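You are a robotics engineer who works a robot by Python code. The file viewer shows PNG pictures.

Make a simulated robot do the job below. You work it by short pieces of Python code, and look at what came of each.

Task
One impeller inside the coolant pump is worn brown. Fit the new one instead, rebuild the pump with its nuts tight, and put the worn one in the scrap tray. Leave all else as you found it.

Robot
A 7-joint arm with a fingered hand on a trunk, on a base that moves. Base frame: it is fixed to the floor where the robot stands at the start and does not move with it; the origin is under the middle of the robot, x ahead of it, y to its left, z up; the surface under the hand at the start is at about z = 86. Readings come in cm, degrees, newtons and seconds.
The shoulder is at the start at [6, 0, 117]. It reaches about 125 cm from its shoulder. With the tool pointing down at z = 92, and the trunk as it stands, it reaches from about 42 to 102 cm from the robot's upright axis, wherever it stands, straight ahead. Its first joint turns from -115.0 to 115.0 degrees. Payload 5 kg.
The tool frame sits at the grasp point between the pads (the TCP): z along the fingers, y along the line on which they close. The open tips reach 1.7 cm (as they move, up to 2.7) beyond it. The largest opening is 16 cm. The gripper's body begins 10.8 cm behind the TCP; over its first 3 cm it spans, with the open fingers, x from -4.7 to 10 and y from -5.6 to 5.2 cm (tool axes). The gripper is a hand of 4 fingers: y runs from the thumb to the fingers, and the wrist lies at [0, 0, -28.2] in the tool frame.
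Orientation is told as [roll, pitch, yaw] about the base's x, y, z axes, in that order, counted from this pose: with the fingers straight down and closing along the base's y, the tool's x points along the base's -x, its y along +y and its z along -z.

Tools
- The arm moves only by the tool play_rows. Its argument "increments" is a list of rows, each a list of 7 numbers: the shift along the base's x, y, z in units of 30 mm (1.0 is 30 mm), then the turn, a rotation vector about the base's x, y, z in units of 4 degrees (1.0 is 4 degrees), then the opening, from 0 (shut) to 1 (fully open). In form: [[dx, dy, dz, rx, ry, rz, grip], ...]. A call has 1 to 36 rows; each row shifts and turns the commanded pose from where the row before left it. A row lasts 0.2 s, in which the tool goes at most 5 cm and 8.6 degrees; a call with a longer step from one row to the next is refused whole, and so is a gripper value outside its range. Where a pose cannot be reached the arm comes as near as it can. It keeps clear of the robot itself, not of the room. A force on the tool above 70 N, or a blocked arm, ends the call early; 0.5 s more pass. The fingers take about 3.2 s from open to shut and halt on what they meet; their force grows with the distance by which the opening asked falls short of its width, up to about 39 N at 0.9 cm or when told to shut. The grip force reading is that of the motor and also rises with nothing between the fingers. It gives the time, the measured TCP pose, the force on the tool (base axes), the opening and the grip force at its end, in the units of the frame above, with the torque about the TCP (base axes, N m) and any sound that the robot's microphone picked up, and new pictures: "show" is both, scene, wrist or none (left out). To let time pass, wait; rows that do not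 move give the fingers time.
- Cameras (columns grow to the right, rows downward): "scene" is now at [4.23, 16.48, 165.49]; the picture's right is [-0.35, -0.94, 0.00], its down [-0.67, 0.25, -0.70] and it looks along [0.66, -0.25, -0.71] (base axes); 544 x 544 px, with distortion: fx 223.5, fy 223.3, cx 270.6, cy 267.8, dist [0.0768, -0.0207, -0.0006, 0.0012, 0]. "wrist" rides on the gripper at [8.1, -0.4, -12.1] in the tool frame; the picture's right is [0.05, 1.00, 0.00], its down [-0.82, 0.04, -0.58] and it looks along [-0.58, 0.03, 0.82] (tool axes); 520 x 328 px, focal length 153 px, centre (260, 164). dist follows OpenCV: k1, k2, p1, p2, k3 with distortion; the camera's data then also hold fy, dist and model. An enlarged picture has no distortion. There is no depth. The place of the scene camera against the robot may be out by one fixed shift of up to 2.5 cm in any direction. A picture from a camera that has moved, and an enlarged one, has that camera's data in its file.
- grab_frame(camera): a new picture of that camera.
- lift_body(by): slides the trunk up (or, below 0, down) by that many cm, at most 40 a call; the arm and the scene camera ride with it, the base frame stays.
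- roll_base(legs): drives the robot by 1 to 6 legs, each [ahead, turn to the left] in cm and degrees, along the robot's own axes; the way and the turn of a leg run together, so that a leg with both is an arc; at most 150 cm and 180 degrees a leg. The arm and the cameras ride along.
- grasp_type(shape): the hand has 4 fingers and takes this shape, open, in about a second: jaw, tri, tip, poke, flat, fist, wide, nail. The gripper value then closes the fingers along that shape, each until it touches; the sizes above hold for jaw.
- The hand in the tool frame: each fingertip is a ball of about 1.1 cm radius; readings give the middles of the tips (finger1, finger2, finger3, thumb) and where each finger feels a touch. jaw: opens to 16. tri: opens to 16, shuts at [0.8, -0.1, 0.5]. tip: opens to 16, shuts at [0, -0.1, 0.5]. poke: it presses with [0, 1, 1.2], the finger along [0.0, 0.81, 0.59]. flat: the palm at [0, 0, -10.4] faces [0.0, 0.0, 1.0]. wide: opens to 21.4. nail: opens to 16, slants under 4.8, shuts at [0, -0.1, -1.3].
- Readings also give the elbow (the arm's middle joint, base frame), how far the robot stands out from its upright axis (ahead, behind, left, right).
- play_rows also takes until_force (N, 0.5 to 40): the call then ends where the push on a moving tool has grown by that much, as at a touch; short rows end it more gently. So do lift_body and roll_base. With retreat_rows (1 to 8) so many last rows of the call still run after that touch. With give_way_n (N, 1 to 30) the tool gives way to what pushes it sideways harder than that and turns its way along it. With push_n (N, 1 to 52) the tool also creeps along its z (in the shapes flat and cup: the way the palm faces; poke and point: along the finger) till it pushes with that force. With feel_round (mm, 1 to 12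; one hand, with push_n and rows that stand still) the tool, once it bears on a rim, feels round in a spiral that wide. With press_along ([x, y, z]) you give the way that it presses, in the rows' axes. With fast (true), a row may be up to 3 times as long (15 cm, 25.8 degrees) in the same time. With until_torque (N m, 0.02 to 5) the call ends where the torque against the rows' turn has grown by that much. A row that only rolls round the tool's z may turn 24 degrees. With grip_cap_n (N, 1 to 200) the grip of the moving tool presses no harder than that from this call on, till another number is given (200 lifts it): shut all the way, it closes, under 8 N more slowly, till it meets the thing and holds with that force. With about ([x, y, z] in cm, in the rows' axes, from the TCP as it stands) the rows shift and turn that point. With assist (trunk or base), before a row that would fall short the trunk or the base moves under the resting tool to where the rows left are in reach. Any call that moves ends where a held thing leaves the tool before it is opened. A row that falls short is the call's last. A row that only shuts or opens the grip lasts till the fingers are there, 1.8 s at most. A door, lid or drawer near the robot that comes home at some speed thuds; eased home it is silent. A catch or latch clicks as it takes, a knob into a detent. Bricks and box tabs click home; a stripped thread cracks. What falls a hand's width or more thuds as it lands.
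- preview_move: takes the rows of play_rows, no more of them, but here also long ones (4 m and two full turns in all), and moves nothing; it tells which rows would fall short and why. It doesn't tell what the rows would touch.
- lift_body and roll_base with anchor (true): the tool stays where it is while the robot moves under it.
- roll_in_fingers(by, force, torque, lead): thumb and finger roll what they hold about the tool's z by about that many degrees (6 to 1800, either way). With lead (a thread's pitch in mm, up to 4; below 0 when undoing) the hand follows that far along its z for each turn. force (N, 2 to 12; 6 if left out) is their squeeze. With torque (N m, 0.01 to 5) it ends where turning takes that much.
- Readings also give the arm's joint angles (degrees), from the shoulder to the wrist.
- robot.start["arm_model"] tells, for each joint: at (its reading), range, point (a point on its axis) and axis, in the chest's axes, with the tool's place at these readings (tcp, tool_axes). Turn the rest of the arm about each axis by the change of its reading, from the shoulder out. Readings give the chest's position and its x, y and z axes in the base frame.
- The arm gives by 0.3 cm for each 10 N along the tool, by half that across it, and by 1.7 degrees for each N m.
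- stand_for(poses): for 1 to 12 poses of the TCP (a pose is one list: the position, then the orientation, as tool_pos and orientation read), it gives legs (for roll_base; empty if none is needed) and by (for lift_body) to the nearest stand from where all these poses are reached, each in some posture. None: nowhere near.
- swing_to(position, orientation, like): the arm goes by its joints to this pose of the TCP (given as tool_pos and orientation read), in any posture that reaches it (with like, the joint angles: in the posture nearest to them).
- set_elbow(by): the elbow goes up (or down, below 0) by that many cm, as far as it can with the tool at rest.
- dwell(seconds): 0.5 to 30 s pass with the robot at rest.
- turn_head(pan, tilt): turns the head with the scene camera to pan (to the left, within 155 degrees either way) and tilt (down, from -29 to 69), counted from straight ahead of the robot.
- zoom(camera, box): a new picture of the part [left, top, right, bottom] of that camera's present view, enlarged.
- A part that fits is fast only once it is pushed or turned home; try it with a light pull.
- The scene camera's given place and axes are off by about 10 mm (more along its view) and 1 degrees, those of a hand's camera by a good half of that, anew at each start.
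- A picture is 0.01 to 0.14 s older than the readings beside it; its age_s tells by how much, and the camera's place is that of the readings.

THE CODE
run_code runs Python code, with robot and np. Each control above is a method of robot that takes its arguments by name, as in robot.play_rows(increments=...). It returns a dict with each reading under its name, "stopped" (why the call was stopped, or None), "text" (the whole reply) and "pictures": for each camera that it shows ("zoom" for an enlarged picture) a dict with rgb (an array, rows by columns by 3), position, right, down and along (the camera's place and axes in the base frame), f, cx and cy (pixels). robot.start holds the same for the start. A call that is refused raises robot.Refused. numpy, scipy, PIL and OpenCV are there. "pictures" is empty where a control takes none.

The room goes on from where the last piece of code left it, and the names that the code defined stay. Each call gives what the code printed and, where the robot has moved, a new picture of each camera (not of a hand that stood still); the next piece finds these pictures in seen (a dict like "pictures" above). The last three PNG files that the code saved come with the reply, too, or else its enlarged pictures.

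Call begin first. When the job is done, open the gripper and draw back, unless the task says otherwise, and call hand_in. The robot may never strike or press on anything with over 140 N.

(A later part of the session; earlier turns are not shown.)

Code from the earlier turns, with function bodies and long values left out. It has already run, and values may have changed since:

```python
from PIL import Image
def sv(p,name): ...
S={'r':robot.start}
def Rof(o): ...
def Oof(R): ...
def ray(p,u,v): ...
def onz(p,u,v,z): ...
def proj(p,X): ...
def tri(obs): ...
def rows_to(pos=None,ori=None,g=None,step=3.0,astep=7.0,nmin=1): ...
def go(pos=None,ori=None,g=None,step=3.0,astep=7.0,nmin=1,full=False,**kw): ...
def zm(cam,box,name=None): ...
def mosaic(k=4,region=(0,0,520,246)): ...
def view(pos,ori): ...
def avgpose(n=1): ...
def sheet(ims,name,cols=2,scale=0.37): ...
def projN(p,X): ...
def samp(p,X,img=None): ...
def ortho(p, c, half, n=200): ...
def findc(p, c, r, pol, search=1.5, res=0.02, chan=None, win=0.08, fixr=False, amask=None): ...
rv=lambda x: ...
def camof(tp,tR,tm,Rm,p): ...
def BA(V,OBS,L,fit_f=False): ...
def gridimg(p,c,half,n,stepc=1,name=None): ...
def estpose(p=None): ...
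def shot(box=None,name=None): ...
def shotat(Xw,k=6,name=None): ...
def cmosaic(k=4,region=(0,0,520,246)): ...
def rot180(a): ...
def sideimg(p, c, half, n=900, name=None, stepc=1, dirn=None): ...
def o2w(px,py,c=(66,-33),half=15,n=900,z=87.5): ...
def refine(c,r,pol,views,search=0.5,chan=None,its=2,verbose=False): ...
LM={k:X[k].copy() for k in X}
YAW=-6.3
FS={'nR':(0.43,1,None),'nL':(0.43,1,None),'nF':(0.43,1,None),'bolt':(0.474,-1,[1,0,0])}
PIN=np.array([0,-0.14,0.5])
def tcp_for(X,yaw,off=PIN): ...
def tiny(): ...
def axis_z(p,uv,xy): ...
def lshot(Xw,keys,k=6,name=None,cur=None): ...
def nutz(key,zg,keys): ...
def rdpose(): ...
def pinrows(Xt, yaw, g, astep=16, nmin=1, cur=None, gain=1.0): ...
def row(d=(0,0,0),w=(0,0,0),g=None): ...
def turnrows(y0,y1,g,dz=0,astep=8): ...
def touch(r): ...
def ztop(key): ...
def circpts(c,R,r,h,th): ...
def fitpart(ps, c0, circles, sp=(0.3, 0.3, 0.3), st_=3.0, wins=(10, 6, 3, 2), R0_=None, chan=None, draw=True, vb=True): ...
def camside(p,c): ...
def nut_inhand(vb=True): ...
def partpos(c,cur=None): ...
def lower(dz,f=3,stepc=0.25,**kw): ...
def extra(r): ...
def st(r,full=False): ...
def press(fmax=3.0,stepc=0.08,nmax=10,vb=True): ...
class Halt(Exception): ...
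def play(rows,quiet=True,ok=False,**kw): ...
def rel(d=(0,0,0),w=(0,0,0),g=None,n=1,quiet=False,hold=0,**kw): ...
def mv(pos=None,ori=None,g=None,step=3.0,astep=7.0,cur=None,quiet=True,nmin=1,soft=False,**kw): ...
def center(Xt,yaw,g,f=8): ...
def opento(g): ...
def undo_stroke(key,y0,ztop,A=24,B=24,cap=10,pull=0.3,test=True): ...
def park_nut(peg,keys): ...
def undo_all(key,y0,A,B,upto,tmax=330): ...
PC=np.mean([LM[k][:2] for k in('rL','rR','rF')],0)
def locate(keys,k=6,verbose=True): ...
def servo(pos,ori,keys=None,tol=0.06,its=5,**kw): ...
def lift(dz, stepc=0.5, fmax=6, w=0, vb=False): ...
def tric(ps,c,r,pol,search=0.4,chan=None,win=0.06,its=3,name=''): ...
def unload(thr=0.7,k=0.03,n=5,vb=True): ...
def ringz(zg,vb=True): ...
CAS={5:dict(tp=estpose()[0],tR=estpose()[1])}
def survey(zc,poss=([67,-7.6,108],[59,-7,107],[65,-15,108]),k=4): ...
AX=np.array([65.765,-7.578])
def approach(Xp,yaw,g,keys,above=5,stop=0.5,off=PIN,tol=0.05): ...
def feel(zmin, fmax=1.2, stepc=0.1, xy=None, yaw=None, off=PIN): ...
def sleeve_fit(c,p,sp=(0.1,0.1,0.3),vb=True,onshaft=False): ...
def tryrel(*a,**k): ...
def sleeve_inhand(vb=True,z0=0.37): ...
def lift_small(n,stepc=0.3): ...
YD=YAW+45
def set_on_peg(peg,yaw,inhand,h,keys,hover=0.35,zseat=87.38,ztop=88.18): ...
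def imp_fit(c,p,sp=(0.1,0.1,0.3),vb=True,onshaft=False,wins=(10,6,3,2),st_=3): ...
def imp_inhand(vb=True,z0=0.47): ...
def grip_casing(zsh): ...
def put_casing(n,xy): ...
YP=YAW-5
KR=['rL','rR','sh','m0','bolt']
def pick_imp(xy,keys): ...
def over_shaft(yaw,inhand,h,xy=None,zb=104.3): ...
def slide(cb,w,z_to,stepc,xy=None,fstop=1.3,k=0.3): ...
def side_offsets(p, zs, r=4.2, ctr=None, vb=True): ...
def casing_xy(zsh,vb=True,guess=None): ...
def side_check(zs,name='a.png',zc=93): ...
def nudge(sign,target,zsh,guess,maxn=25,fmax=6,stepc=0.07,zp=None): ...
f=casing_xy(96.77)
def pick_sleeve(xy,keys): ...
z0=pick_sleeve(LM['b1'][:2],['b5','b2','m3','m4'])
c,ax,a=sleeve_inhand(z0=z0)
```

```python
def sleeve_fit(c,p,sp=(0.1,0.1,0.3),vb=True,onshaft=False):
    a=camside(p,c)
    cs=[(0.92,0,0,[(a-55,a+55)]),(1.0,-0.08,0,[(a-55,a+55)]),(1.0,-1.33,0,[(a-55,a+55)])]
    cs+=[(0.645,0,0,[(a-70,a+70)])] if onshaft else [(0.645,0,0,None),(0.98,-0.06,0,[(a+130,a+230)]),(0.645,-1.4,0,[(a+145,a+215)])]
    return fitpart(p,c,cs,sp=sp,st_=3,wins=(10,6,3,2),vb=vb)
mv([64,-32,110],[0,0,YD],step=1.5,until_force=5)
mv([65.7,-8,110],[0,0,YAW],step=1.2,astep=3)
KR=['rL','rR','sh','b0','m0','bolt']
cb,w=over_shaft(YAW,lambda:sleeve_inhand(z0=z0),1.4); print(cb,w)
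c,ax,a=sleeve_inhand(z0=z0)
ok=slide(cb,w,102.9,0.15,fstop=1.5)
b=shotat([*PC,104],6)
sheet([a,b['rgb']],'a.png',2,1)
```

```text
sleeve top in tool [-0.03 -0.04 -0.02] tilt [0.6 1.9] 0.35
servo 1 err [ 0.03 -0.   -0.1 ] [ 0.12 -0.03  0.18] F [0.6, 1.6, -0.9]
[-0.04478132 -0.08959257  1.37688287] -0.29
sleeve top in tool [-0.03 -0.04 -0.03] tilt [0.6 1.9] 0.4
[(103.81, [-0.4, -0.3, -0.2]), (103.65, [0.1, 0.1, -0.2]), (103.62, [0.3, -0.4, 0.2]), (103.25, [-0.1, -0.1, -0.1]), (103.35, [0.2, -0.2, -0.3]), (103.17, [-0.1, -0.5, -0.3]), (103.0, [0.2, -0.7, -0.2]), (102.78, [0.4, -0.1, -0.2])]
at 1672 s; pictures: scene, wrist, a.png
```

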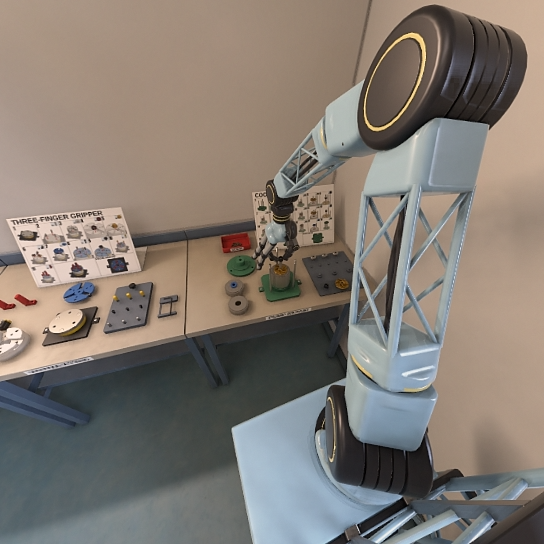

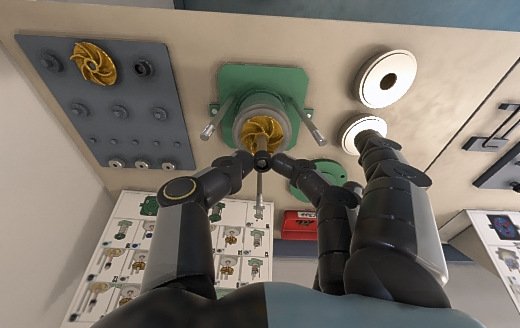

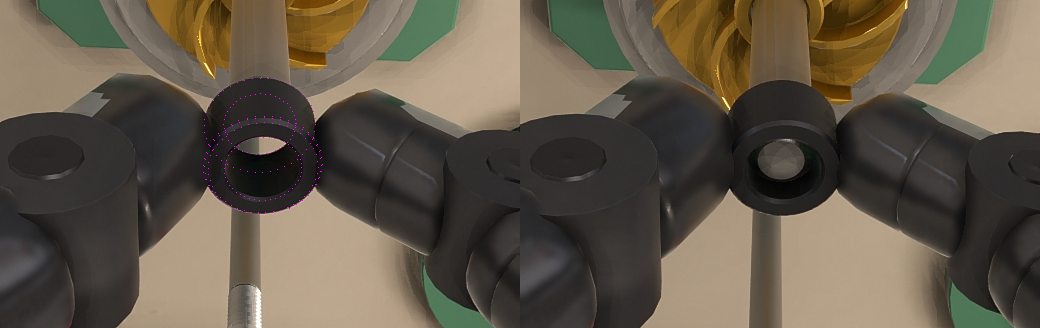

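```python
ok=slide(cb,w,98.72,0.3,fstop=2.0); print(ok,estpose()[0])
opento(0.2); rel((0,0,8),n=12,quiet=True,until_force=4); opento(0.6)
TOPV=survey(99.0,k=5)
tric(TOPV,[*AX,99.5],0.95,0,search=0.15,name='sleeve top (was 99.45-99.55)')
tric(TOPV,[*AX,97.27],2.9,-1,search=0.2,chan=[1,0,-1],name='disc')
c3,_=tric(TOPV,[*AX,96.8],4.2,0,search=0.25,name='shoulder')
sheet([p['rgb'] for p in TOPV],'a.png',3,1)
```

```text
[(100.75, [-0.3, 0.0, -0.6]), (100.57, [0.6, -0.8, 0.3]), (100.09, [0.2, -0.4, -0.4]), (99.81, [0.2, 0.0, 0.1]), (99.38, [-0.1, -0.0, -0.2]), (99.21, [-0.2, -0.1, -0.1]), (98.88, [0.1, 0.8, -0.2]), (98.73, [-0.1, 0.3, 0.0])]
True [ 65.69653251  -7.54958637 100.10838789]
sleeve top (was 99.45-99.55) [65.752 -7.591 99.546] r [np.float64(0.955), np.float64(0.936), np.float64(0.972)] rms [np.float64(0.007), np.float64(0.005), np.float64(0.01)] [0.01, 0.01, 0.01]
disc [65.79  -7.591 97.29 ] r [np.float64(2.899), np.float64(2.902), np.float64(2.895)] rms [np.float64(0.0), np.float64(0.005), np.float64(0.005)] [0.01, 0.01, 0.01]
shoulder [65.788 -7.563 96.768] r [np.float64(4.192), np.float64(4.191), np.float64(4.193)] rms [np.float64(0.005), np.float64(0.005), np.float64(0.005)] [0.01, 0.01, 0.01]
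at 1695 s; pictures: scene, wrist, a.png
```

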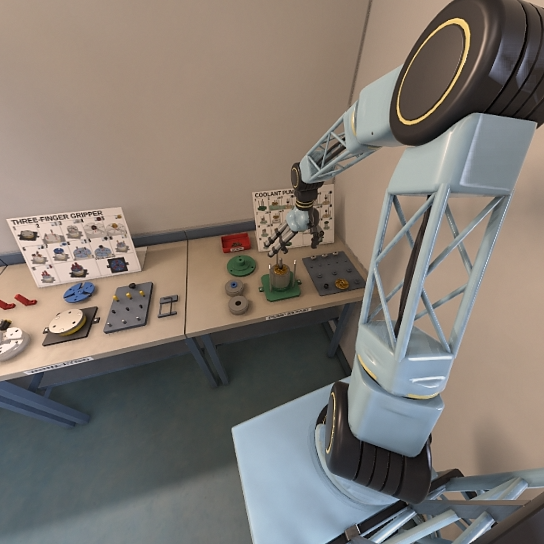

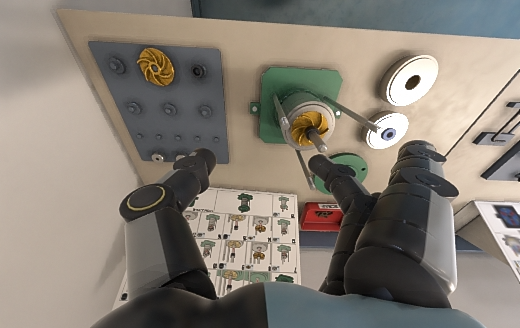

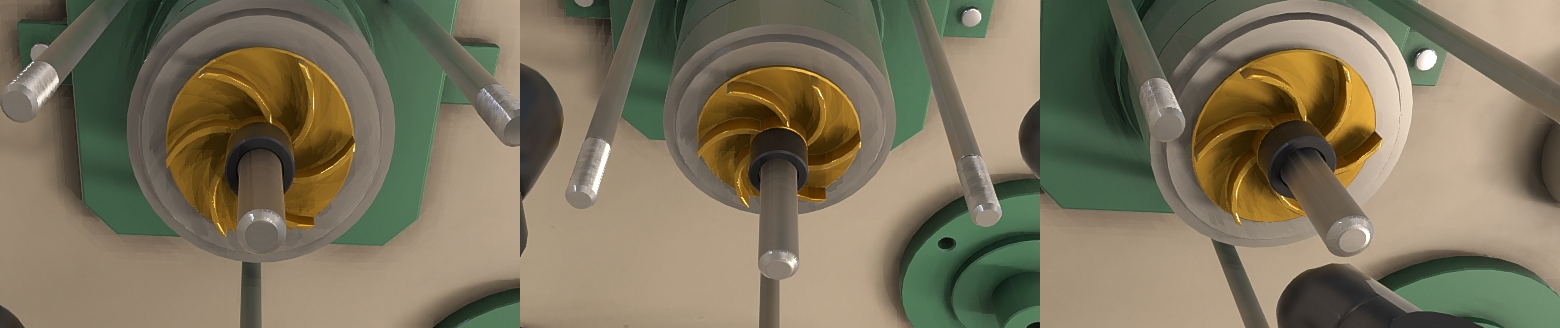

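```python
def cas_fit(c,p,sp,st_=0.3,ring=False,vb=True,wins=(10,6,3,2)):
    a=camside(p,c); arcs=[(a-65,a+65),(a+125,a+235)]
    cs=[(4.195,0,0,arcs),(3.68,0.27,0,arcs)]
    if not ring: cs+=[(1.33,0.27,0,None)]
    return fitpart(p,c,cs,sp=sp,st_=st_,wins=wins,vb=vb)
def cas_inhand(z0,ring=False,vb=True):
    p=shot(); Xn=p['tp']+p['tR']@np.array([0,-0.25,z0]); p=shotat(Xn+[0,0,-0.4],3.3)
    f=cas_fit(Xn,p,(0.2,0.2,0.1),2,ring,vb=False)
    c=p['tR'].T@(f['c']-p['tp']); ax=p['tR'].T@f['ax']
    if vb: print('shoulder in tool',c.round(2),'tilt',np.degrees(ax[:2]).round(1),round(f['med'],2))
    return c,ax,f['im'][0]
def pick_casing(n,ring=False):
    c0=CAS[n]['tp']+CAS[n]['tR']@np.array([0,-0.27,0]); c0[2]=88.42
    mv([c0[0],c0[1]-3,110],[0,0,YAW],g=0.63)
    mv(tcp_for([*c0[:2],93],YAW),[0,0,YAW],step=1.5,until_force=5)
    cs=[]
    for dz in (0,-1.5):
        if dz: rel((0,0,dz),n=2,quiet=True)
        p=shotat(c0,3.5); f=cas_fit(c0,p,(0.3,0.3,0.05),0.3,ring); cs.append(f['c'])
    c=np.mean(cs,0)
    approach([*c[:2],87.7],YAW,0.62,None,above=3.5,stop=0.0,off=np.array([0,-0.2,0.5]))
    r=play([row(g=0.44)]*4,grip_cap_n=15); st(r); print(touch(r),r['fingertips'])
    z0=estpose()[0][2]-88.42
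    r=rel((0,0,1),n=4,hold=3); rel((0,0,3),n=6,quiet=True)
    print('z0',z0); return z0
z0=pick_casing(4)
c,ax,a=cas_inhand(z0); Image.fromarray(a).save('a.png')
```

```text
fit [61.359 13.179 88.42 ] tilt [-0.1  0. ] med px 0.48 [(58, 61), (61, 61), (90, 90)]
fit [61.465 13.106 88.435] tilt [-0.1  0. ] med px 0.48 [(56, 61), (57, 61), (90, 90)]
servo 2 err [-0.09  0.05 -0.05] [0.19 0.17 0.22] F [-0.4, -0.4, -0.2]
servo 0 err [0.03 0.01 0.04] [ 0.18  0.1  -0.28] F [0.2, -0.5, 0.1]
pos [61.33, 13.35, 88.18] ori [-0.1, -0.2, -6.1] F [0.1, -0.32, 0.19] M [0.06, -0.04, 0.0] gap 7.74 gf 15.4 
['touch: [-, [0.01, 3.76, 0.58], -, [0.05, -4.57, 0.27]]'] [[3.08, 10.79, -0.21], [-0.01, 4.62, 0.55], [-3.02, 9.56, 0.48], [0.03, -5.54, 0.36]]
pos [61.36, 13.28, 89.27] ori [-0.2, -0.2, -6.1] F [0.16, -0.44, -2.45] M [0.03, -0.04, -0.01] gap 7.74 gf 15.8 
z0 -0.2881604348095692
shoulder in tool [-0.01 -0.37 -0.3 ] tilt [ 0.1 -0. ] 0.47
at 1715 s; pictures: scene, wrist, a.png
```

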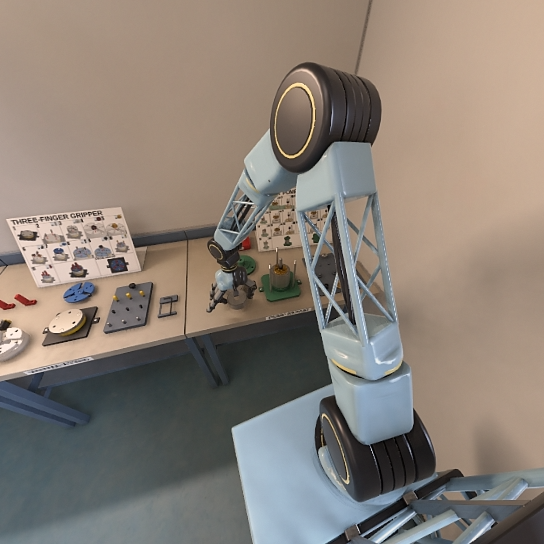

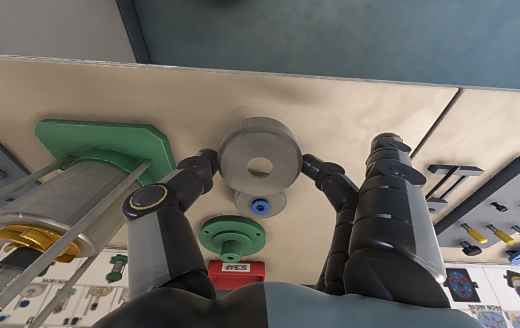

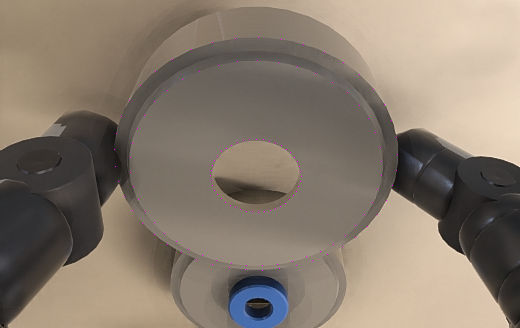

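```python
mv([62,12,110],[0,0,YAW],step=1.5,until_force=6)
mv([65.7,-7.3,110],[0,0,YP],step=1.2,astep=3)
cb,w=over_shaft(YP,lambda:cas_inhand(z0),2.4,zb=105.0); print(cb,w)
ok=slide(cb,w,97.5,0.5,fstop=1.5); print(ok,touch(S['r']))
c,ax,a=cas_inhand(z0); cb=c-2.4*ax
cur=servo(tcp_for([*c3[:2],97.35],YP,cb),[0,0,YP],KR,tol=0.05,its=6,until_force=4)
print('underside',partpos(cb,cur).round(2),touch(S['r']))
Image.fromarray(a).save('a.png')
```

```text
shoulder in tool [-0.01 -0.37 -0.3 ] tilt [-0.  0.] 0.47
servo 3 err [-0.03 -0.02  0.  ] [-0.25  0.03 -0.1 ] F [-0.2, -0.2, -1.9]
[-0.00517985 -0.37297791  2.09991045] -3.09
[(100.47, [0.4, 0.3, -3.0]), (99.93, [-0.4, -0.2, -3.6]), (99.44, [0.1, 0.0, -3.2]), (99.02, [0.0, -0.2, -2.9]), (98.47, [0.1, 0.2, -3.3]), (97.9, [0.2, -0.4, -3.0]), (97.59, [0.0, -0.3, -2.9]), (97.43, [0.1, -0.2, -2.8])]
True ['touch: [-, [0.02, 3.75, 0.66], -, [0.07, -4.66, 0.25]]']
shoulder in tool [ 0.   -0.38 -0.32] tilt [-0.3 -0. ] 0.56
servo 1 err [-0.02 -0.02  0.01] [ 0.17 -0.09 -0.07] F [0.2, 0.1, -2.6]
underside [65.8  -7.54 97.34] ['touch: [-, [-0.05, 3.79, 0.7], -, [0.09, -4.65, 0.27]]']
at 1746 s; pictures: scene, wrist, a.png
```

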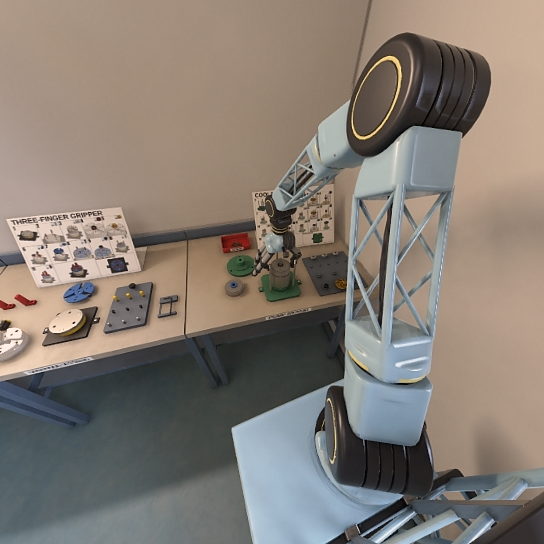

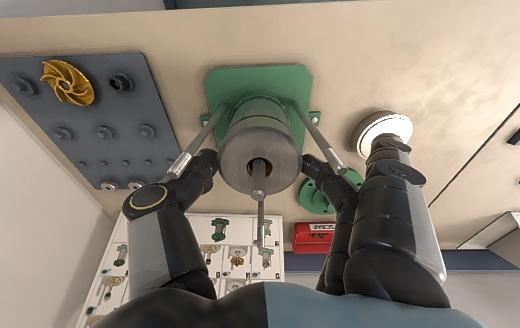

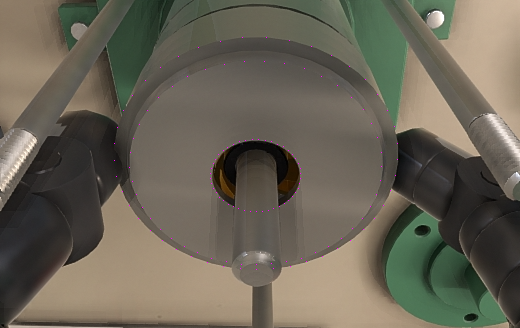

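```python
ok=slide(cb,w,96.5,0.1,xy=c3[:2],fstop=2.5,k=0.2)
cur=locate(KR); c,ax,a=cas_inhand(z0); print('shoulder',partpos(c,cur).round(2),'tilt',np.degrees((cur[1]@ax)[:2]).round(1))
Image.fromarray(a).save('a.png')
```

```text
[(97.39, [0.1, 0.1, -3.0]), (97.16, [0.2, 0.1, -2.6]), (97.05, [0.1, 0.2, -2.9]), (97.01, [-0.0, 0.0, -3.3]), (96.9, [0.0, 0.1, -3.0]), (96.78, [-0.5, -0.0, -3.0]), (96.75, [0.2, 0.0, -1.9]), (96.73, [-0.7, 0.1, -0.3])]
touch at [65.75 -7.53 96.73] ['touch: [-, [-0.04, 3.85, 0.58], -, [0.15, -4.58, 0.38]]']
loc [65.8   -7.183 98.841] [ -0.13   0.06 -11.23] corr [-0.04 -0.02  0.03] ['rL', 'rR', 'sh', 'b0'] res 5.5
shoulder in tool [ 0.01 -0.38 -0.33] tilt [ 0.1 -0.2] 0.61
shoulder [65.72 -7.55 99.18] tilt [-0.1 -0.1]
at 1753 s; pictures: scene, wrist, a.png
```

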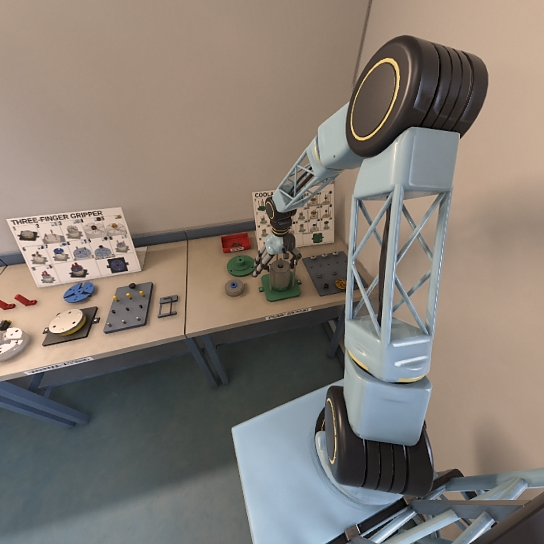

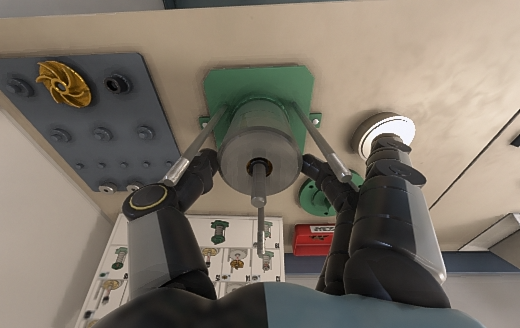

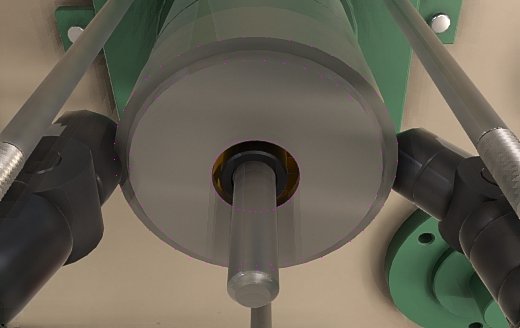

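```python
opento(0.62); rel((0,0,10),n=12,quiet=True,until_force=4)
f=casing_xy(99.17); a=f['im'][0]
z0=pick_imp(np.array([56.32,-33.69]),['b5','b2','b1','m3','m4'])
c,ax,b=imp_inhand(z0=z0); sheet([a,b],'a.png',2,1)
```

```text
casing off axis [-0.07  0.04] z 99.18 med 0.24 pinch [ 65.85  -7.3  108.15]
fit [ 56.275 -33.734  88.36 ] tilt [-0. -0.] med px 0.55 [(28, 28), (30, 30), (30, 30), (30, 30), (60, 60), (24, 28)]
servo 2 err [0.07 0.06 0.08] [-0.37 -0.05  0.26] F [0.3, -0.5, -0.4]
servo 4 err [-0.06  0.06  0.06] [-0.43 -0.1  -0.28] F [0.0, 0.8, -0.3]
pinch at [ 56.25 -33.71  88.2 ] [0.02, 0.01, 0.01] []
pos [56.24, -33.55, 88.64] ori [0.4, -0.2, 39.0] F [0.53, -0.18, 0.18] M [0.02, -0.02, 0.03] gap 5.31 gf 7.8 
['touch: [-, [0.17, 2.81, 0.63], -, [-0.11, -2.89, 0.39]]'] [[3.0, 10.11, 0.17], [0.04, 3.63, 0.63], [-2.97, 9.95, 0.35], [0.06, -3.96, 0.41]]
loc [ 56.217 -33.6    88.677] [ 0.4  -0.16 38.98] corr [ 0.02 -0.    0.01] ['b5'] res 0.1
[(89.11, [0.39, -0.31, -0.88], 5.32), (89.48, [0.42, -0.13, -0.01], 5.32), (89.71, [0.24, -0.05, -0.68], 5.32), (90.04, [0.06, -0.28, -0.57], 5.32), (90.32, [0.05, 0.05, -0.64], 5.32)]
['touch: [-, [0.16, 2.86, 0.61], -, [-0.07, -2.85, 0.4]]']
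z0 0.29665825914429433
hub top in tool [-0.03 -0.02  0.35] tilt [-0.1  1.1] 0.31
at 1785 s; pictures: scene, wrist, a.png
```

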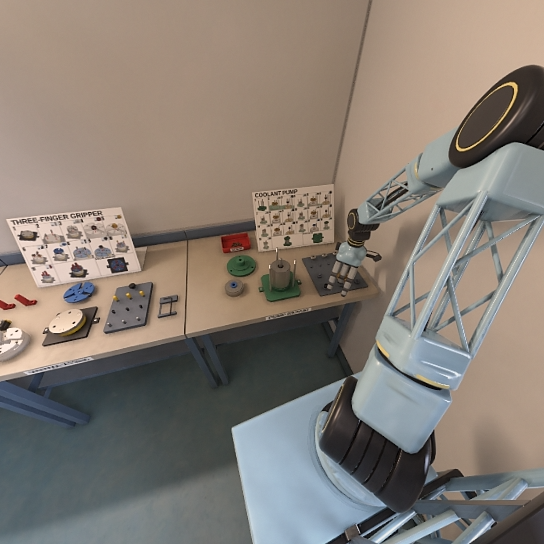

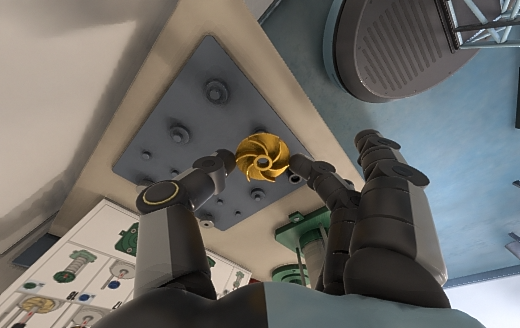

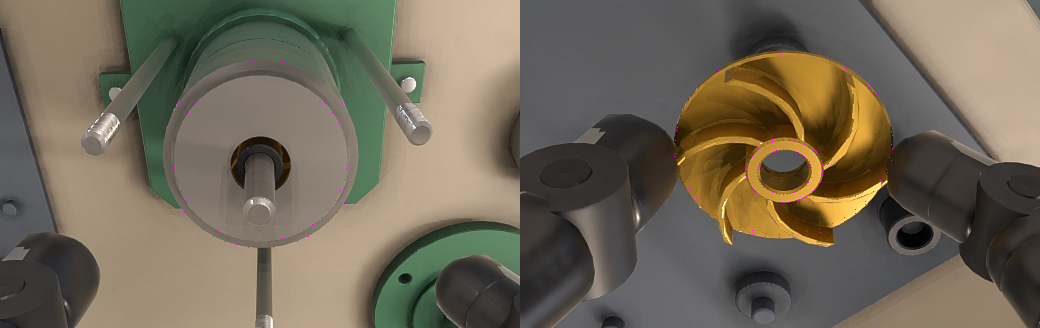

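```python
mv([57,-32,110],[0,0,YD],step=1.5,until_force=5)
mv([65.7,-8,110],[0,0,YAW],step=1.2,astep=3)
KR=['rL','rR','sh','b0','b4','b1']
cb,w=over_shaft(YAW,lambda:imp_inhand(z0=0.33),1.0); print(cb,w)
ok=slide(cb,w,103.0,0.15,fstop=1.6)
a=shotat([*PC,103.5],4)
if ok:
    ok=slide(cb,w,100.05,0.25,fstop=2.0); print(ok,estpose()[0],touch(S['r']))
b=shotat([*PC,100.5],4); sheet([a['rgb'],b['rgb']],'a.png',2,1)
```

```text
hub top in tool [-0.03 -0.03  0.36] tilt [-0.5  0.8] 0.27
servo 1 err [0.03 0.03 0.02] [-0.35 -0.16 -0.29] F [-0.3, 0.0, 0.5]
[-0.0218921  -0.04560657  1.36019456] -0.34
[(104.0, [0.4, -0.2, -0.8]), (103.71, [-0.2, -0.0, -1.0]), (103.6, [0.1, -0.4, -0.5]), (103.54, [-0.0, -0.1, -0.8]), (103.36, [0.4, -0.3, -0.5]), (103.29, [0.7, 0.7, -0.6]), (103.08, [-0.3, -0.2, -0.8]), (102.99, [1.3, -0.3, 0.0])]
[(101.44, [0.8, -0.7, -1.0]), (101.32, [-0.0, -0.4, -0.8]), (100.99, [2.3, 0.3, -0.1]), (100.71, [0.0, 0.4, -0.9]), (100.39, [0.1, 0.0, -0.8]), (100.14, [0.3, 0.0, -0.6]), (100.1, [-0.2, 0.4, -0.8]), (100.04, [0.1, 0.0, -0.9])]
True [ 65.79473104  -7.49238499 101.4026759 ] ['touch: [-, [0.15, 2.8, 0.57], -, [-0.09, -2.89, 0.42]]']
at 1820 s; pictures: scene, wrist, a.png
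```

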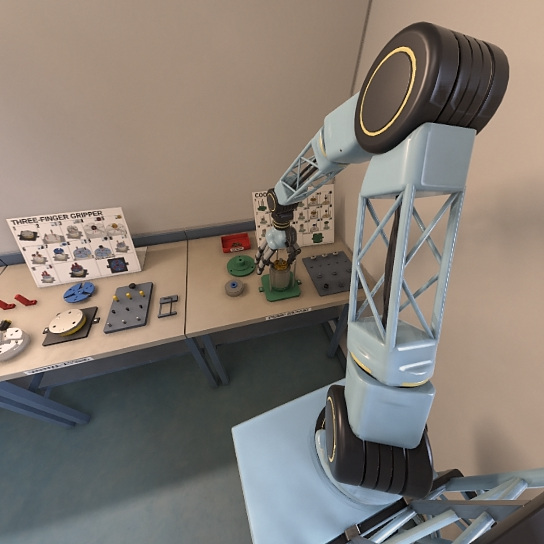

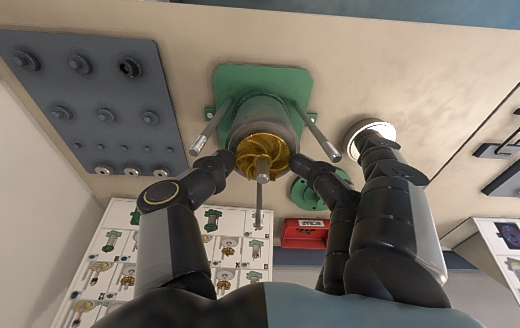

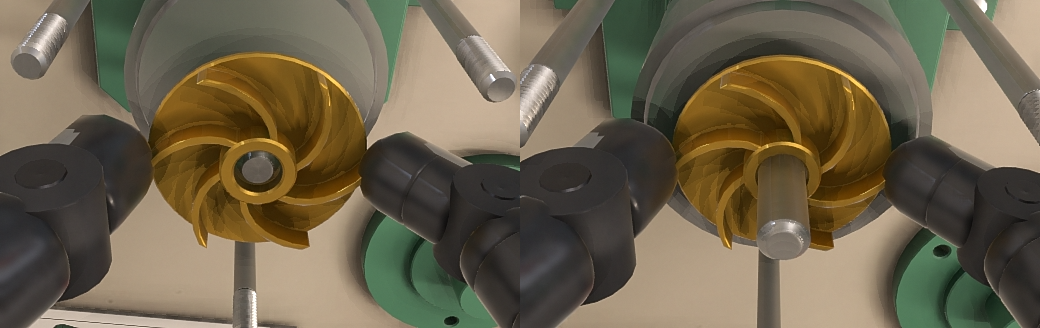

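```python
opento(0.42); rel((0,0,7),n=10,quiet=True,until_force=4); opento(0.6)
TOPV=survey(100.3,k=5)
tric(TOPV,[*AX,99.67],2.9,-1,search=0.2,chan=[1,0,-1],name='disc (was 99.67)')
tric(TOPV,[*AX,100.48],0.98,0,search=0.2,name='hub')
c4,_=tric(TOPV,[*AX,99.2],4.2,0,search=0.25,name='shoulder')
mv([64,-16,110],[0,0,YAW],g=0.2)
z0=pick_sleeve(LM['b3'][:2],['b5','b4','b1','b2'])
c,ax,b=sleeve_inhand(z0=z0)
sheet([TOPV[1]['rgb'],b],'a.png',2,1)
```

```text
disc (was 99.67) [65.769 -7.598 99.687] r [np.float64(2.898), np.float64(2.9), np.float64(2.898)] rms [np.float64(0.004), np.float64(0.004), np.float64(0.005)] [0.01, 0.01, 0.01]
hub [ 65.763  -7.598 100.474] r [np.float64(1.002), np.float64(1.003), np.float64(1.001)] rms [np.float64(0.004), np.float64(0.001), np.float64(0.0)] [0.01, 0.0, 0.01]
shoulder [65.712 -7.55  99.172] r [np.float64(4.192), np.float64(4.188), np.float64(4.197)] rms [np.float64(0.005), np.float64(0.005), np.float64(0.005)] [0.01, 0.0, 0.01]
sleeve at [ 57.18 -26.27] 0.6426710291159482 0.006442644450073019
servo 1 err [-0.03  0.09  0.15] [0.18 0.23 0.1 ] F [0.0, 0.6, 0.6]
servo 1 err [-0.   -0.04 -0.03] [-0.15 -0.16 -0.04] F [-0.1, 0.6, 0.1]
pos [57.07, -25.98, 88.97] ori [0.2, 0.0, 38.7] F [0.15, 0.06, -0.12] M [-0.04, 0.02, -0.05] gap 1.85 gf 7.0 
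['touch: [-, [0.16, 0.91, 0.42], -, [-0.11, -1.03, 0.44]]'] [[3.0, 9.67, 0.38], [0.03, 1.79, 0.48], [-2.96, 9.94, 0.23], [-0.05, -2.01, 0.44]]
loc [ 57.097 -26.136  88.923] [2.000e-01 3.000e-02 3.874e+01] corr [ 0.03 -0.12 -0.01] ['b5', 'b4'] res 0.3
[(89.17, [-0.03, -0.02, 0.06], 1.85), (89.58, [0.07, -0.14, -0.38], 1.85), (89.94, [0.45, 0.03, -0.12], 1.85), (90.18, [-0.16, 0.03, -0.34], 1.85)]
['touch: [-, [0.16, 0.92, 0.55], -, [-0.1, -1.01, 0.37]]']
z0 0.14308485047010322
sleeve top in tool [ 0.1  -0.01 -0.16] tilt [1.2 1.5] 0.45
at 1850 s; pictures: scene, wrist, a.png
```

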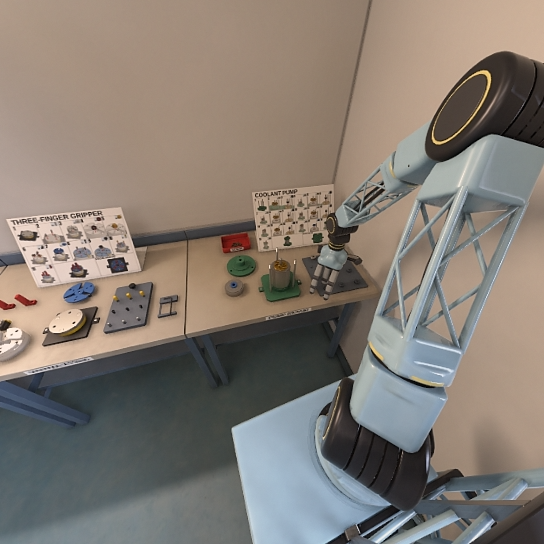

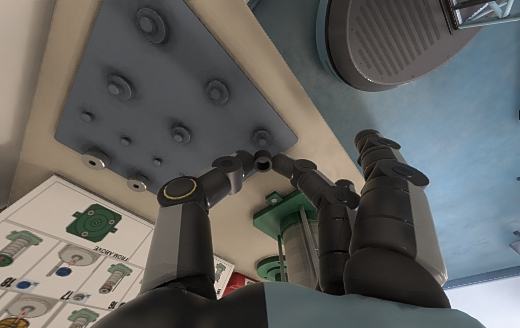

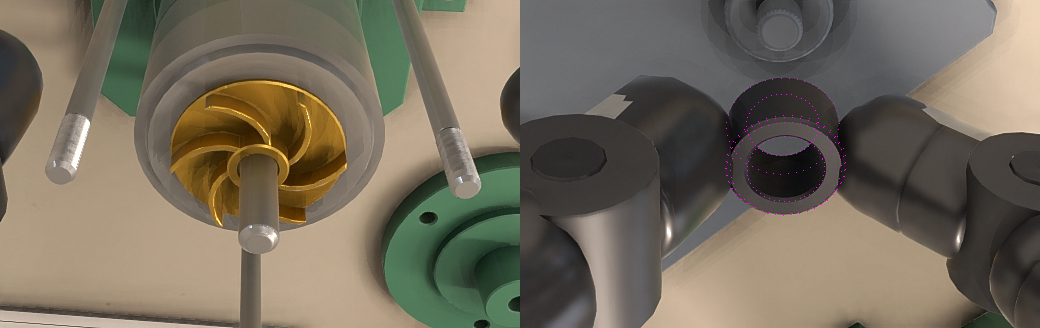

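```python
def sleeve_inhand(vb=True,z0=0.37):
    p=shot(); Xn=p['tp']+p['tR']@np.array([0,-0.1,z0]); p=shotat(Xn,6)
    f=sleeve_fit(Xn,p,sp=(0.15,0.15,0.05),vb=False)
    c=p['tR'].T@(f['c']-p['tp']); ax=p['tR'].T@f['ax']
    if vb: print('sleeve top in tool',c.round(2),'tilt',np.degrees(ax[:2]).round(1),round(f['med'],2))
    return c,ax,f['im'][0]
mv([58,-26,110],[0,0,YD],step=1.5,until_force=5)
mv([65.7,-8,110],[0,0,YAW],step=1.2,astep=3)
KR=['rL','rR','sh','b0','b4','b3']
cb,w=over_shaft(YAW,lambda:sleeve_inhand(z0=0.03),1.4); print(cb,w)
ok=slide(cb,w,102.9,0.15,fstop=1.5)
a=shotat([*PC,104],6)
if ok:
    ok=slide(cb,w,101.1,0.25,fstop=2.0); print(ok,estpose()[0],touch(S['r']))
b=shotat([*PC,102],6); sheet([a['rgb'],b['rgb']],'a.png',2,1)
```

```text
sleeve top in tool [0.02 0.02 0.02] tilt [1.6 3.5] 0.44
servo 3 err [ 0.01 -0.04 -0.03] [0.08 0.14 0.1 ] F [-0.2, 0.0, 0.2]
[-0.01878794 -0.06291075  1.41476299] -0.02
[(103.69, [0.1, -0.4, 0.6]), (103.41, [0.3, -0.7, 1.0]), (103.19, [0.8, -0.8, -0.2]), (103.16, [-0.2, -0.5, -0.0]), (103.0, [-0.3, -0.6, -0.2]), (102.96, [-0.4, -0.3, -0.2]), (102.94, [0.2, -0.8, 0.0]), (102.75, [0.0, -0.2, -0.3])]
[(102.53, [-0.1, -0.4, 0.0]), (102.27, [0.1, -0.4, -0.1]), (101.96, [0.6, -0.7, 0.0]), (101.75, [0.3, -0.7, 0.0]), (101.42, [-0.2, -1.4, 0.0]), (101.27, [-0.2, -0.3, -0.1]), (101.03, [0.0, -0.2, 0.0])]
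True [ 65.81087406  -7.48355873 102.44901204] ['touch: [-, [0.05, 0.92, 0.66], -, [-0.04, -1.03, 0.47]]']
at 1884 s; pictures: scene, wrist, a.png
```

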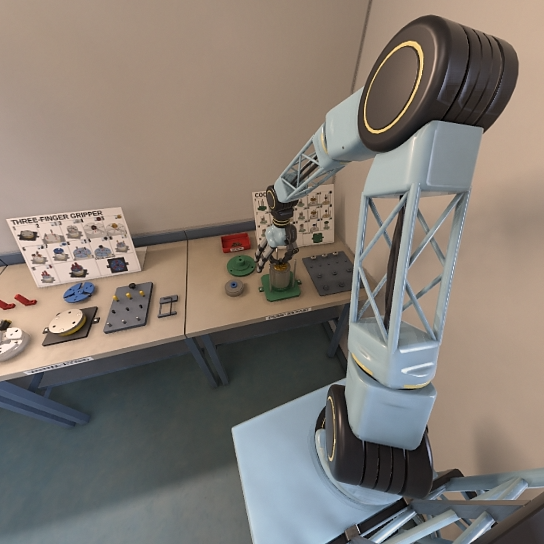

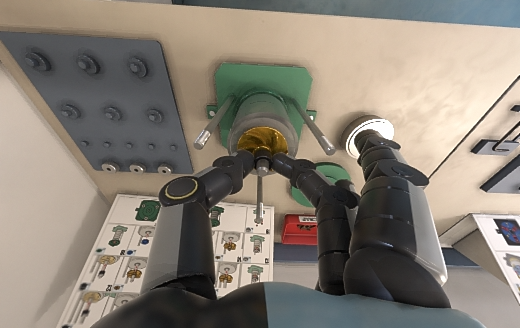

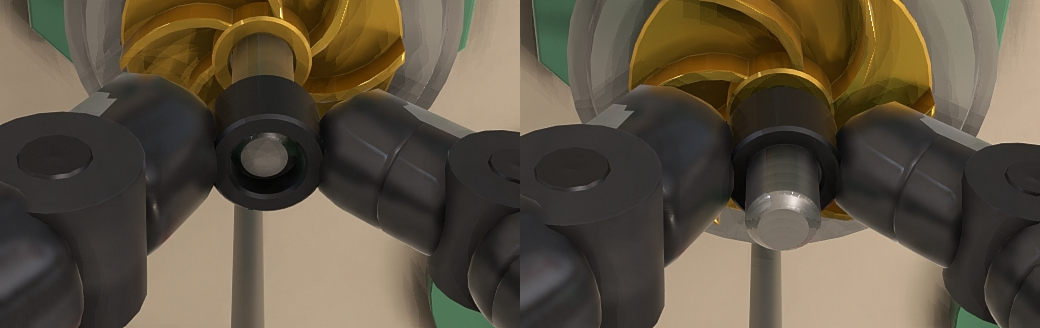

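```python
opento(0.2); rel((0,0,6),n=10,quiet=True,until_force=4); opento(0.6)
TOPV=survey(101.3,k=5)
tric(TOPV,[*AX,101.9],0.95,0,search=0.15,name='sleeve top (was 101.95)')
c4,_=tric(TOPV,[*AX,99.2],4.2,0,search=0.25,name='shoulder')
c0=CAS[5]['tp']+CAS[5]['tR']@np.array([0,-0.27,0]); c0[2]=88.42
mv([66,-8,110],[0,0,YAW]); mv([72,11,110],[0,0,YAW],g=0.63)
ps=[]
for pos in ([80,12,94],[66,13,95],[72,13,93]):
    mv(pos,[0,0,YAW],step=2,until_force=5) if pos[0]!=80 else mv([79,14,97],[0,0,YAW],step=2,until_force=5)
    ps.append(shotat(c0,3.5))
for p in ps:
    f=cas_fit(c0,p,(0.3,0.3,0.02),0.2,True)
    g=findc(p,f['c']+[0,0,1.08],0.7,0,search=0.4); g2=findc(p,f['c']+[0,0,1.0],1.39,0,search=0.4); print('  ring bore off',(g['X']-f['c']).round(2),round(g['r'],3),'rim',(g2['X']-f['c']).round(2),round(g2['r'],3))
sheet([TOPV[1]['rgb']]+[p['rgb'] for p in ps],'a.png',2,1)
```

```text
open: gap 2.94
sleeve top (was 101.95) [ 65.754  -7.584 101.953] r [np.float64(0.939), np.float64(0.934), np.float64(0.97)] rms [np.float64(0.004), np.float64(0.004), np.float64(0.013)] [0.01, 0.01, 0.02]
shoulder [65.711 -7.545 99.167] r [np.float64(4.197), np.float64(4.191), np.float64(4.196)] rms [np.float64(0.004), np.float64(0.005), np.float64(0.005)] [0.01, 0.0, 0.01]
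fit [71.356 12.549 88.434] tilt [-0.  0.] med px 0.28 [(52, 61), (60, 61)]
  ring bore off [0.09 0.05 1.08] 0.647 rim [0.15 0.03 1.  ] 1.369
fit [71.363 12.596 88.427] tilt [-0.1 -0. ] med px 0.02 [(61, 61), (61, 61)]
  ring bore off [0.06 0.03 1.08] 0.672 rim [-0.05 -0.    1.  ] 1.347
fit [71.337 12.572 88.434] tilt [-0.1  0. ] med px 0.32 [(57, 61), (58, 61)]
  ring bore off [0.09 0.04 1.08] 0.668 rim [ 0.11 -0.02  1.  ] 1.44
at 1913 s; pictures: scene, wrist, a.png
```

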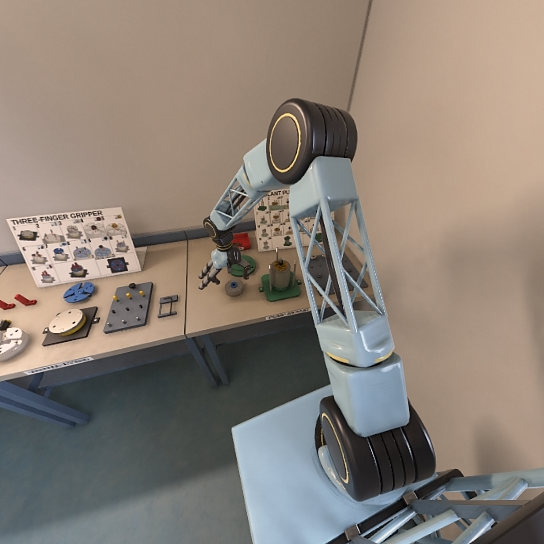

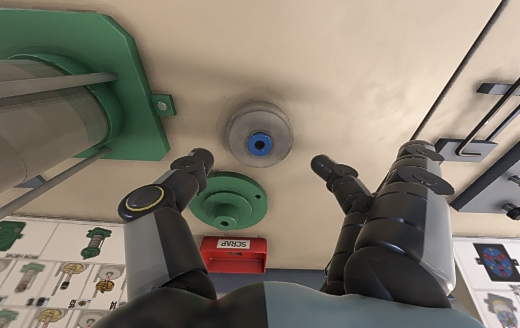

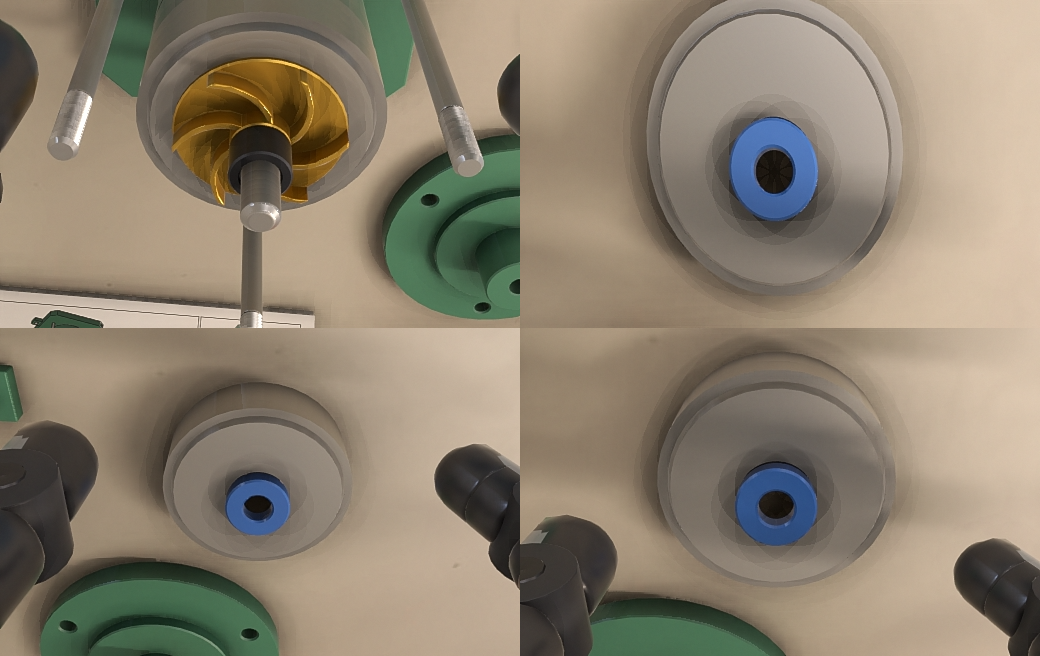

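```python
c=np.array([71.35,12.57])
approach([*c,87.7],YAW,0.62,None,above=3.5,stop=0.0,off=np.array([0,-0.25,0.5]))
r=play([row(g=0.44)]*4,grip_cap_n=15); st(r); print(touch(r),r['fingertips'])
z0=estpose()[0][2]-88.42
r=rel((0,0,1),n=5,hold=3); rel((0,0,3),n=8,quiet=True)
def ring_inhand(c,ax):
    p=shot(); X=p['tp']+p['tR']@(c+1.08*ax); p=shotat(X,6); a=camside(p,X)
    f=fitpart(p,X,[(1.3,0,0,[(a-60,a+60)]),(1.4,-0.08,0,[(a-60,a+60),(a+120,a+240)]),(0.68,0,0,None)],sp=(0.2,0.2,0.02),st_=1,wins=(10,6,3,2),vb=False)
    cr=p['tR'].T@(f['c']-p['tp']); print('ring top in tool',cr.round(2),round(f['med'],2)); return cr,f['im'][0]
c,ax,a=cas_inhand(z0,True); cr,b=ring_inhand(c,ax)
sheet([a,b],'a.png',2,1)
```

```text
servo 1 err [ 0.06 -0.04  0.09] [-0.23 -0.1  -0.12] F [0.0, 0.3, 0.6]
servo 4 err [-0.11  0.06 -0.02] [-0.19 -0.21  0.02] F [0.1, -0.3, 0.8]
pos [71.4, 12.71, 88.18] ori [0.1, 0.1, -6.3] F [0.1, -0.03, 0.18] M [-0.01, -0.02, 0.01] gap 7.82 gf 14.7 
['touch: [-, [0.02, 3.87, 0.55], -, [0.2, -4.65, 0.37]]'] [[3.01, 9.89, 0.35], [0.02, 4.57, 0.63], [-3.03, 9.57, 0.42], [0.02, -5.54, 0.37]]
pos [71.48, 12.84, 89.27] ori [0.1, 0.1, -6.3] F [-0.43, -0.24, -2.93] M [-0.01, 0.0, -0.01] gap 9.11 gf 14.8 
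shoulder in tool [ 0.12 -0.39 -0.33] tilt [1.3 1. ] 0.25
ring top in tool [ 0.13 -0.35 -1.41] 0.72
at 1924 s; pictures: scene, wrist, a.png
```

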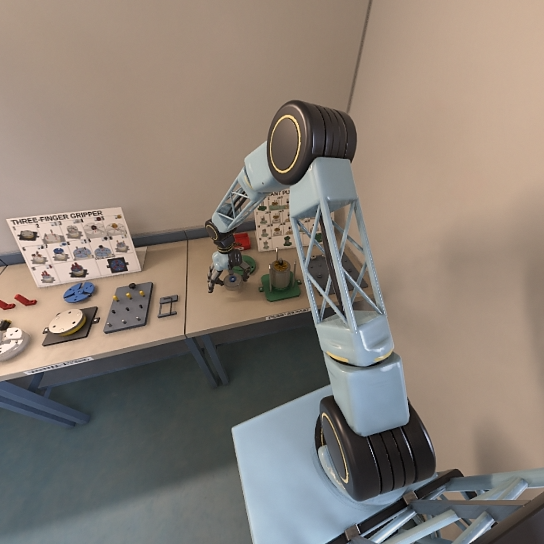

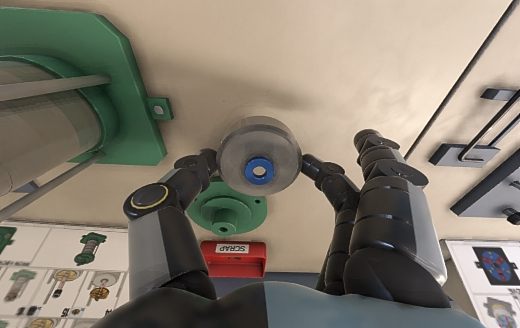

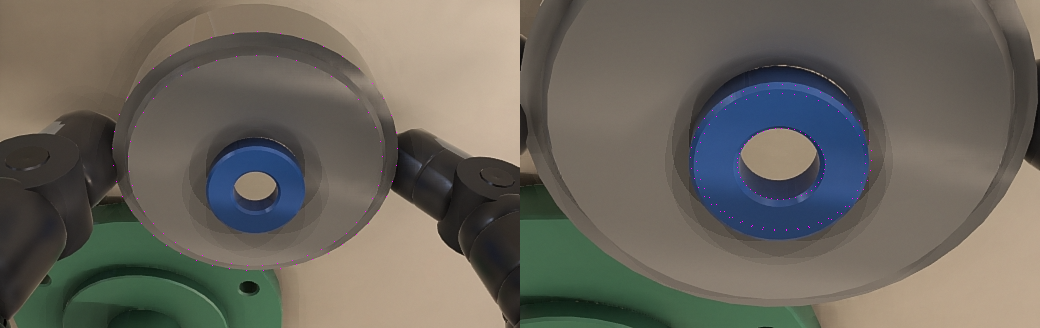

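```python
mv([71.4,12,110],[0,0,YAW],step=1.0,until_force=6)
mv([65.7,-7.3,110],[0,0,YAW],step=0.8)
cb,w=over_shaft(YAW,lambda:cas_inhand(z0,True),2.4,zb=105.0); print(cb,w)
ok=slide(cb,w,101.8,0.5,fstop=1.5); print(ok)
c,ax,a=cas_inhand(z0,True); cr,b=ring_inhand(c,ax); cb=c-2.4*ax
crb=c+0.27*ax+np.array([-0.05,0.04,0])
cur=servo(tcp_for([*AX,104.2],YAW,crb),[0,0,YAW],KR,tol=0.05,its=7,until_force=4)
print('ring underside',partpos(crb,cur).round(2))
b=shotat([*AX,104.6],6)
sheet([a,b['rgb']],'a.png',2,1)
```

```text
shoulder in tool [ 0.14 -0.38 -0.33] tilt [1.3 1. ] 0.26
servo 2 err [-0.02  0.01 -0.07] [0.05 0.08 0.  ] F [0.5, 0.7, -3.7]
[ 0.08313469 -0.42434451  2.07313043] -3.24
[(104.64, [-0.1, -0.0, -3.0]), (104.04, [-0.1, 0.1, -3.1]), (103.69, [0.2, -0.2, -3.2]), (103.2, [0.3, -0.2, -3.4]), (102.61, [-0.0, -0.2, -3.0]), (102.07, [0.1, -0.0, -3.0]), (101.82, [-0.1, -0.0, -3.3])]
True
shoulder in tool [ 0.14 -0.38 -0.32] tilt [1.3 0.9] 0.25
ring top in tool [ 0.16 -0.35 -1.41] 0.76
servo 3 err [ 0.04  0.01 -0.05] [-0.13 -0.35  0.01] F [0.6, 0.2, -2.3]
ring underside [ 65.73  -7.59 104.25]
at 1949 s; pictures: scene, wrist, a.png
```

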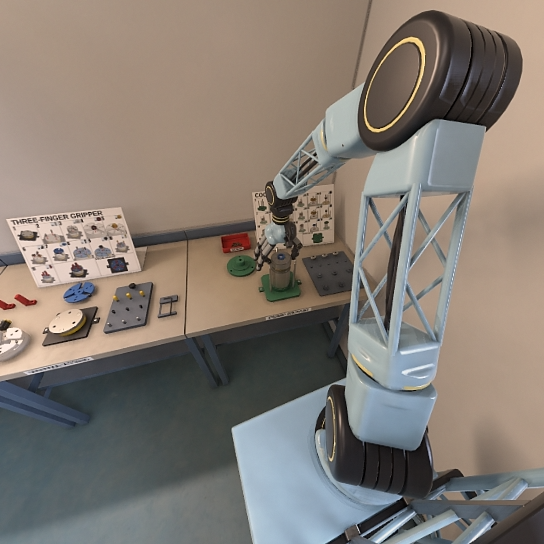

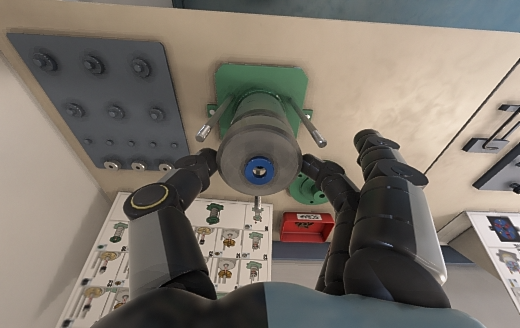

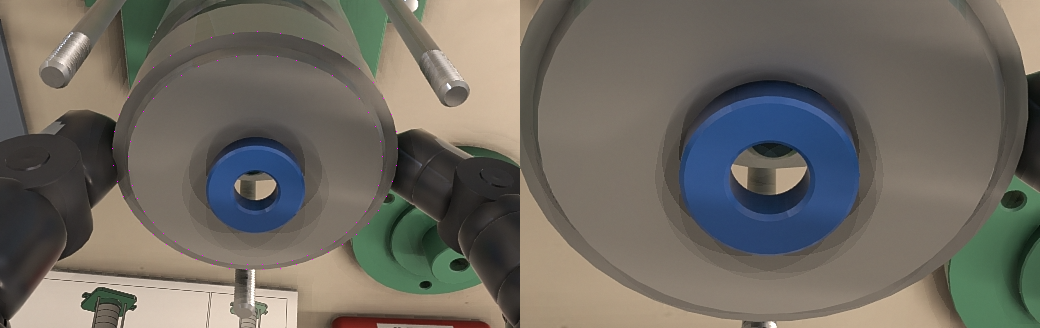

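```python
ims=[]
for zt in (103.75,103.35,102.9):
    ok=slide(crb,w,zt,0.12,fstop=1.5,k=0.25); ims.append(shotat([*AX,zt+0.5],6)['rgb'])
    if not ok: break
sheet(ims,'a.png',3,1)
```

```text
[(104.04, [-0.2, 0.1, -3.0]), (103.95, [0.4, 0.3, -3.0]), (103.82, [0.3, 0.3, -2.9]), (103.84, [-0.2, -0.4, -2.8]), (103.7, [-0.3, 0.2, -2.7])]
[(103.56, [-0.3, 0.2, -2.8]), (103.43, [0.2, 0.1, -2.4]), (103.29, [-0.0, -0.1, -3.0])]
[(103.16, [-1.1, 0.0, -3.0]), (103.1, [-1.3, 0.5, -2.3]), (102.96, [0.1, 0.1, -2.9]), (102.83, [-0.3, -0.1, -3.3])]
at 1960 s; pictures: scene, wrist, a.png
```

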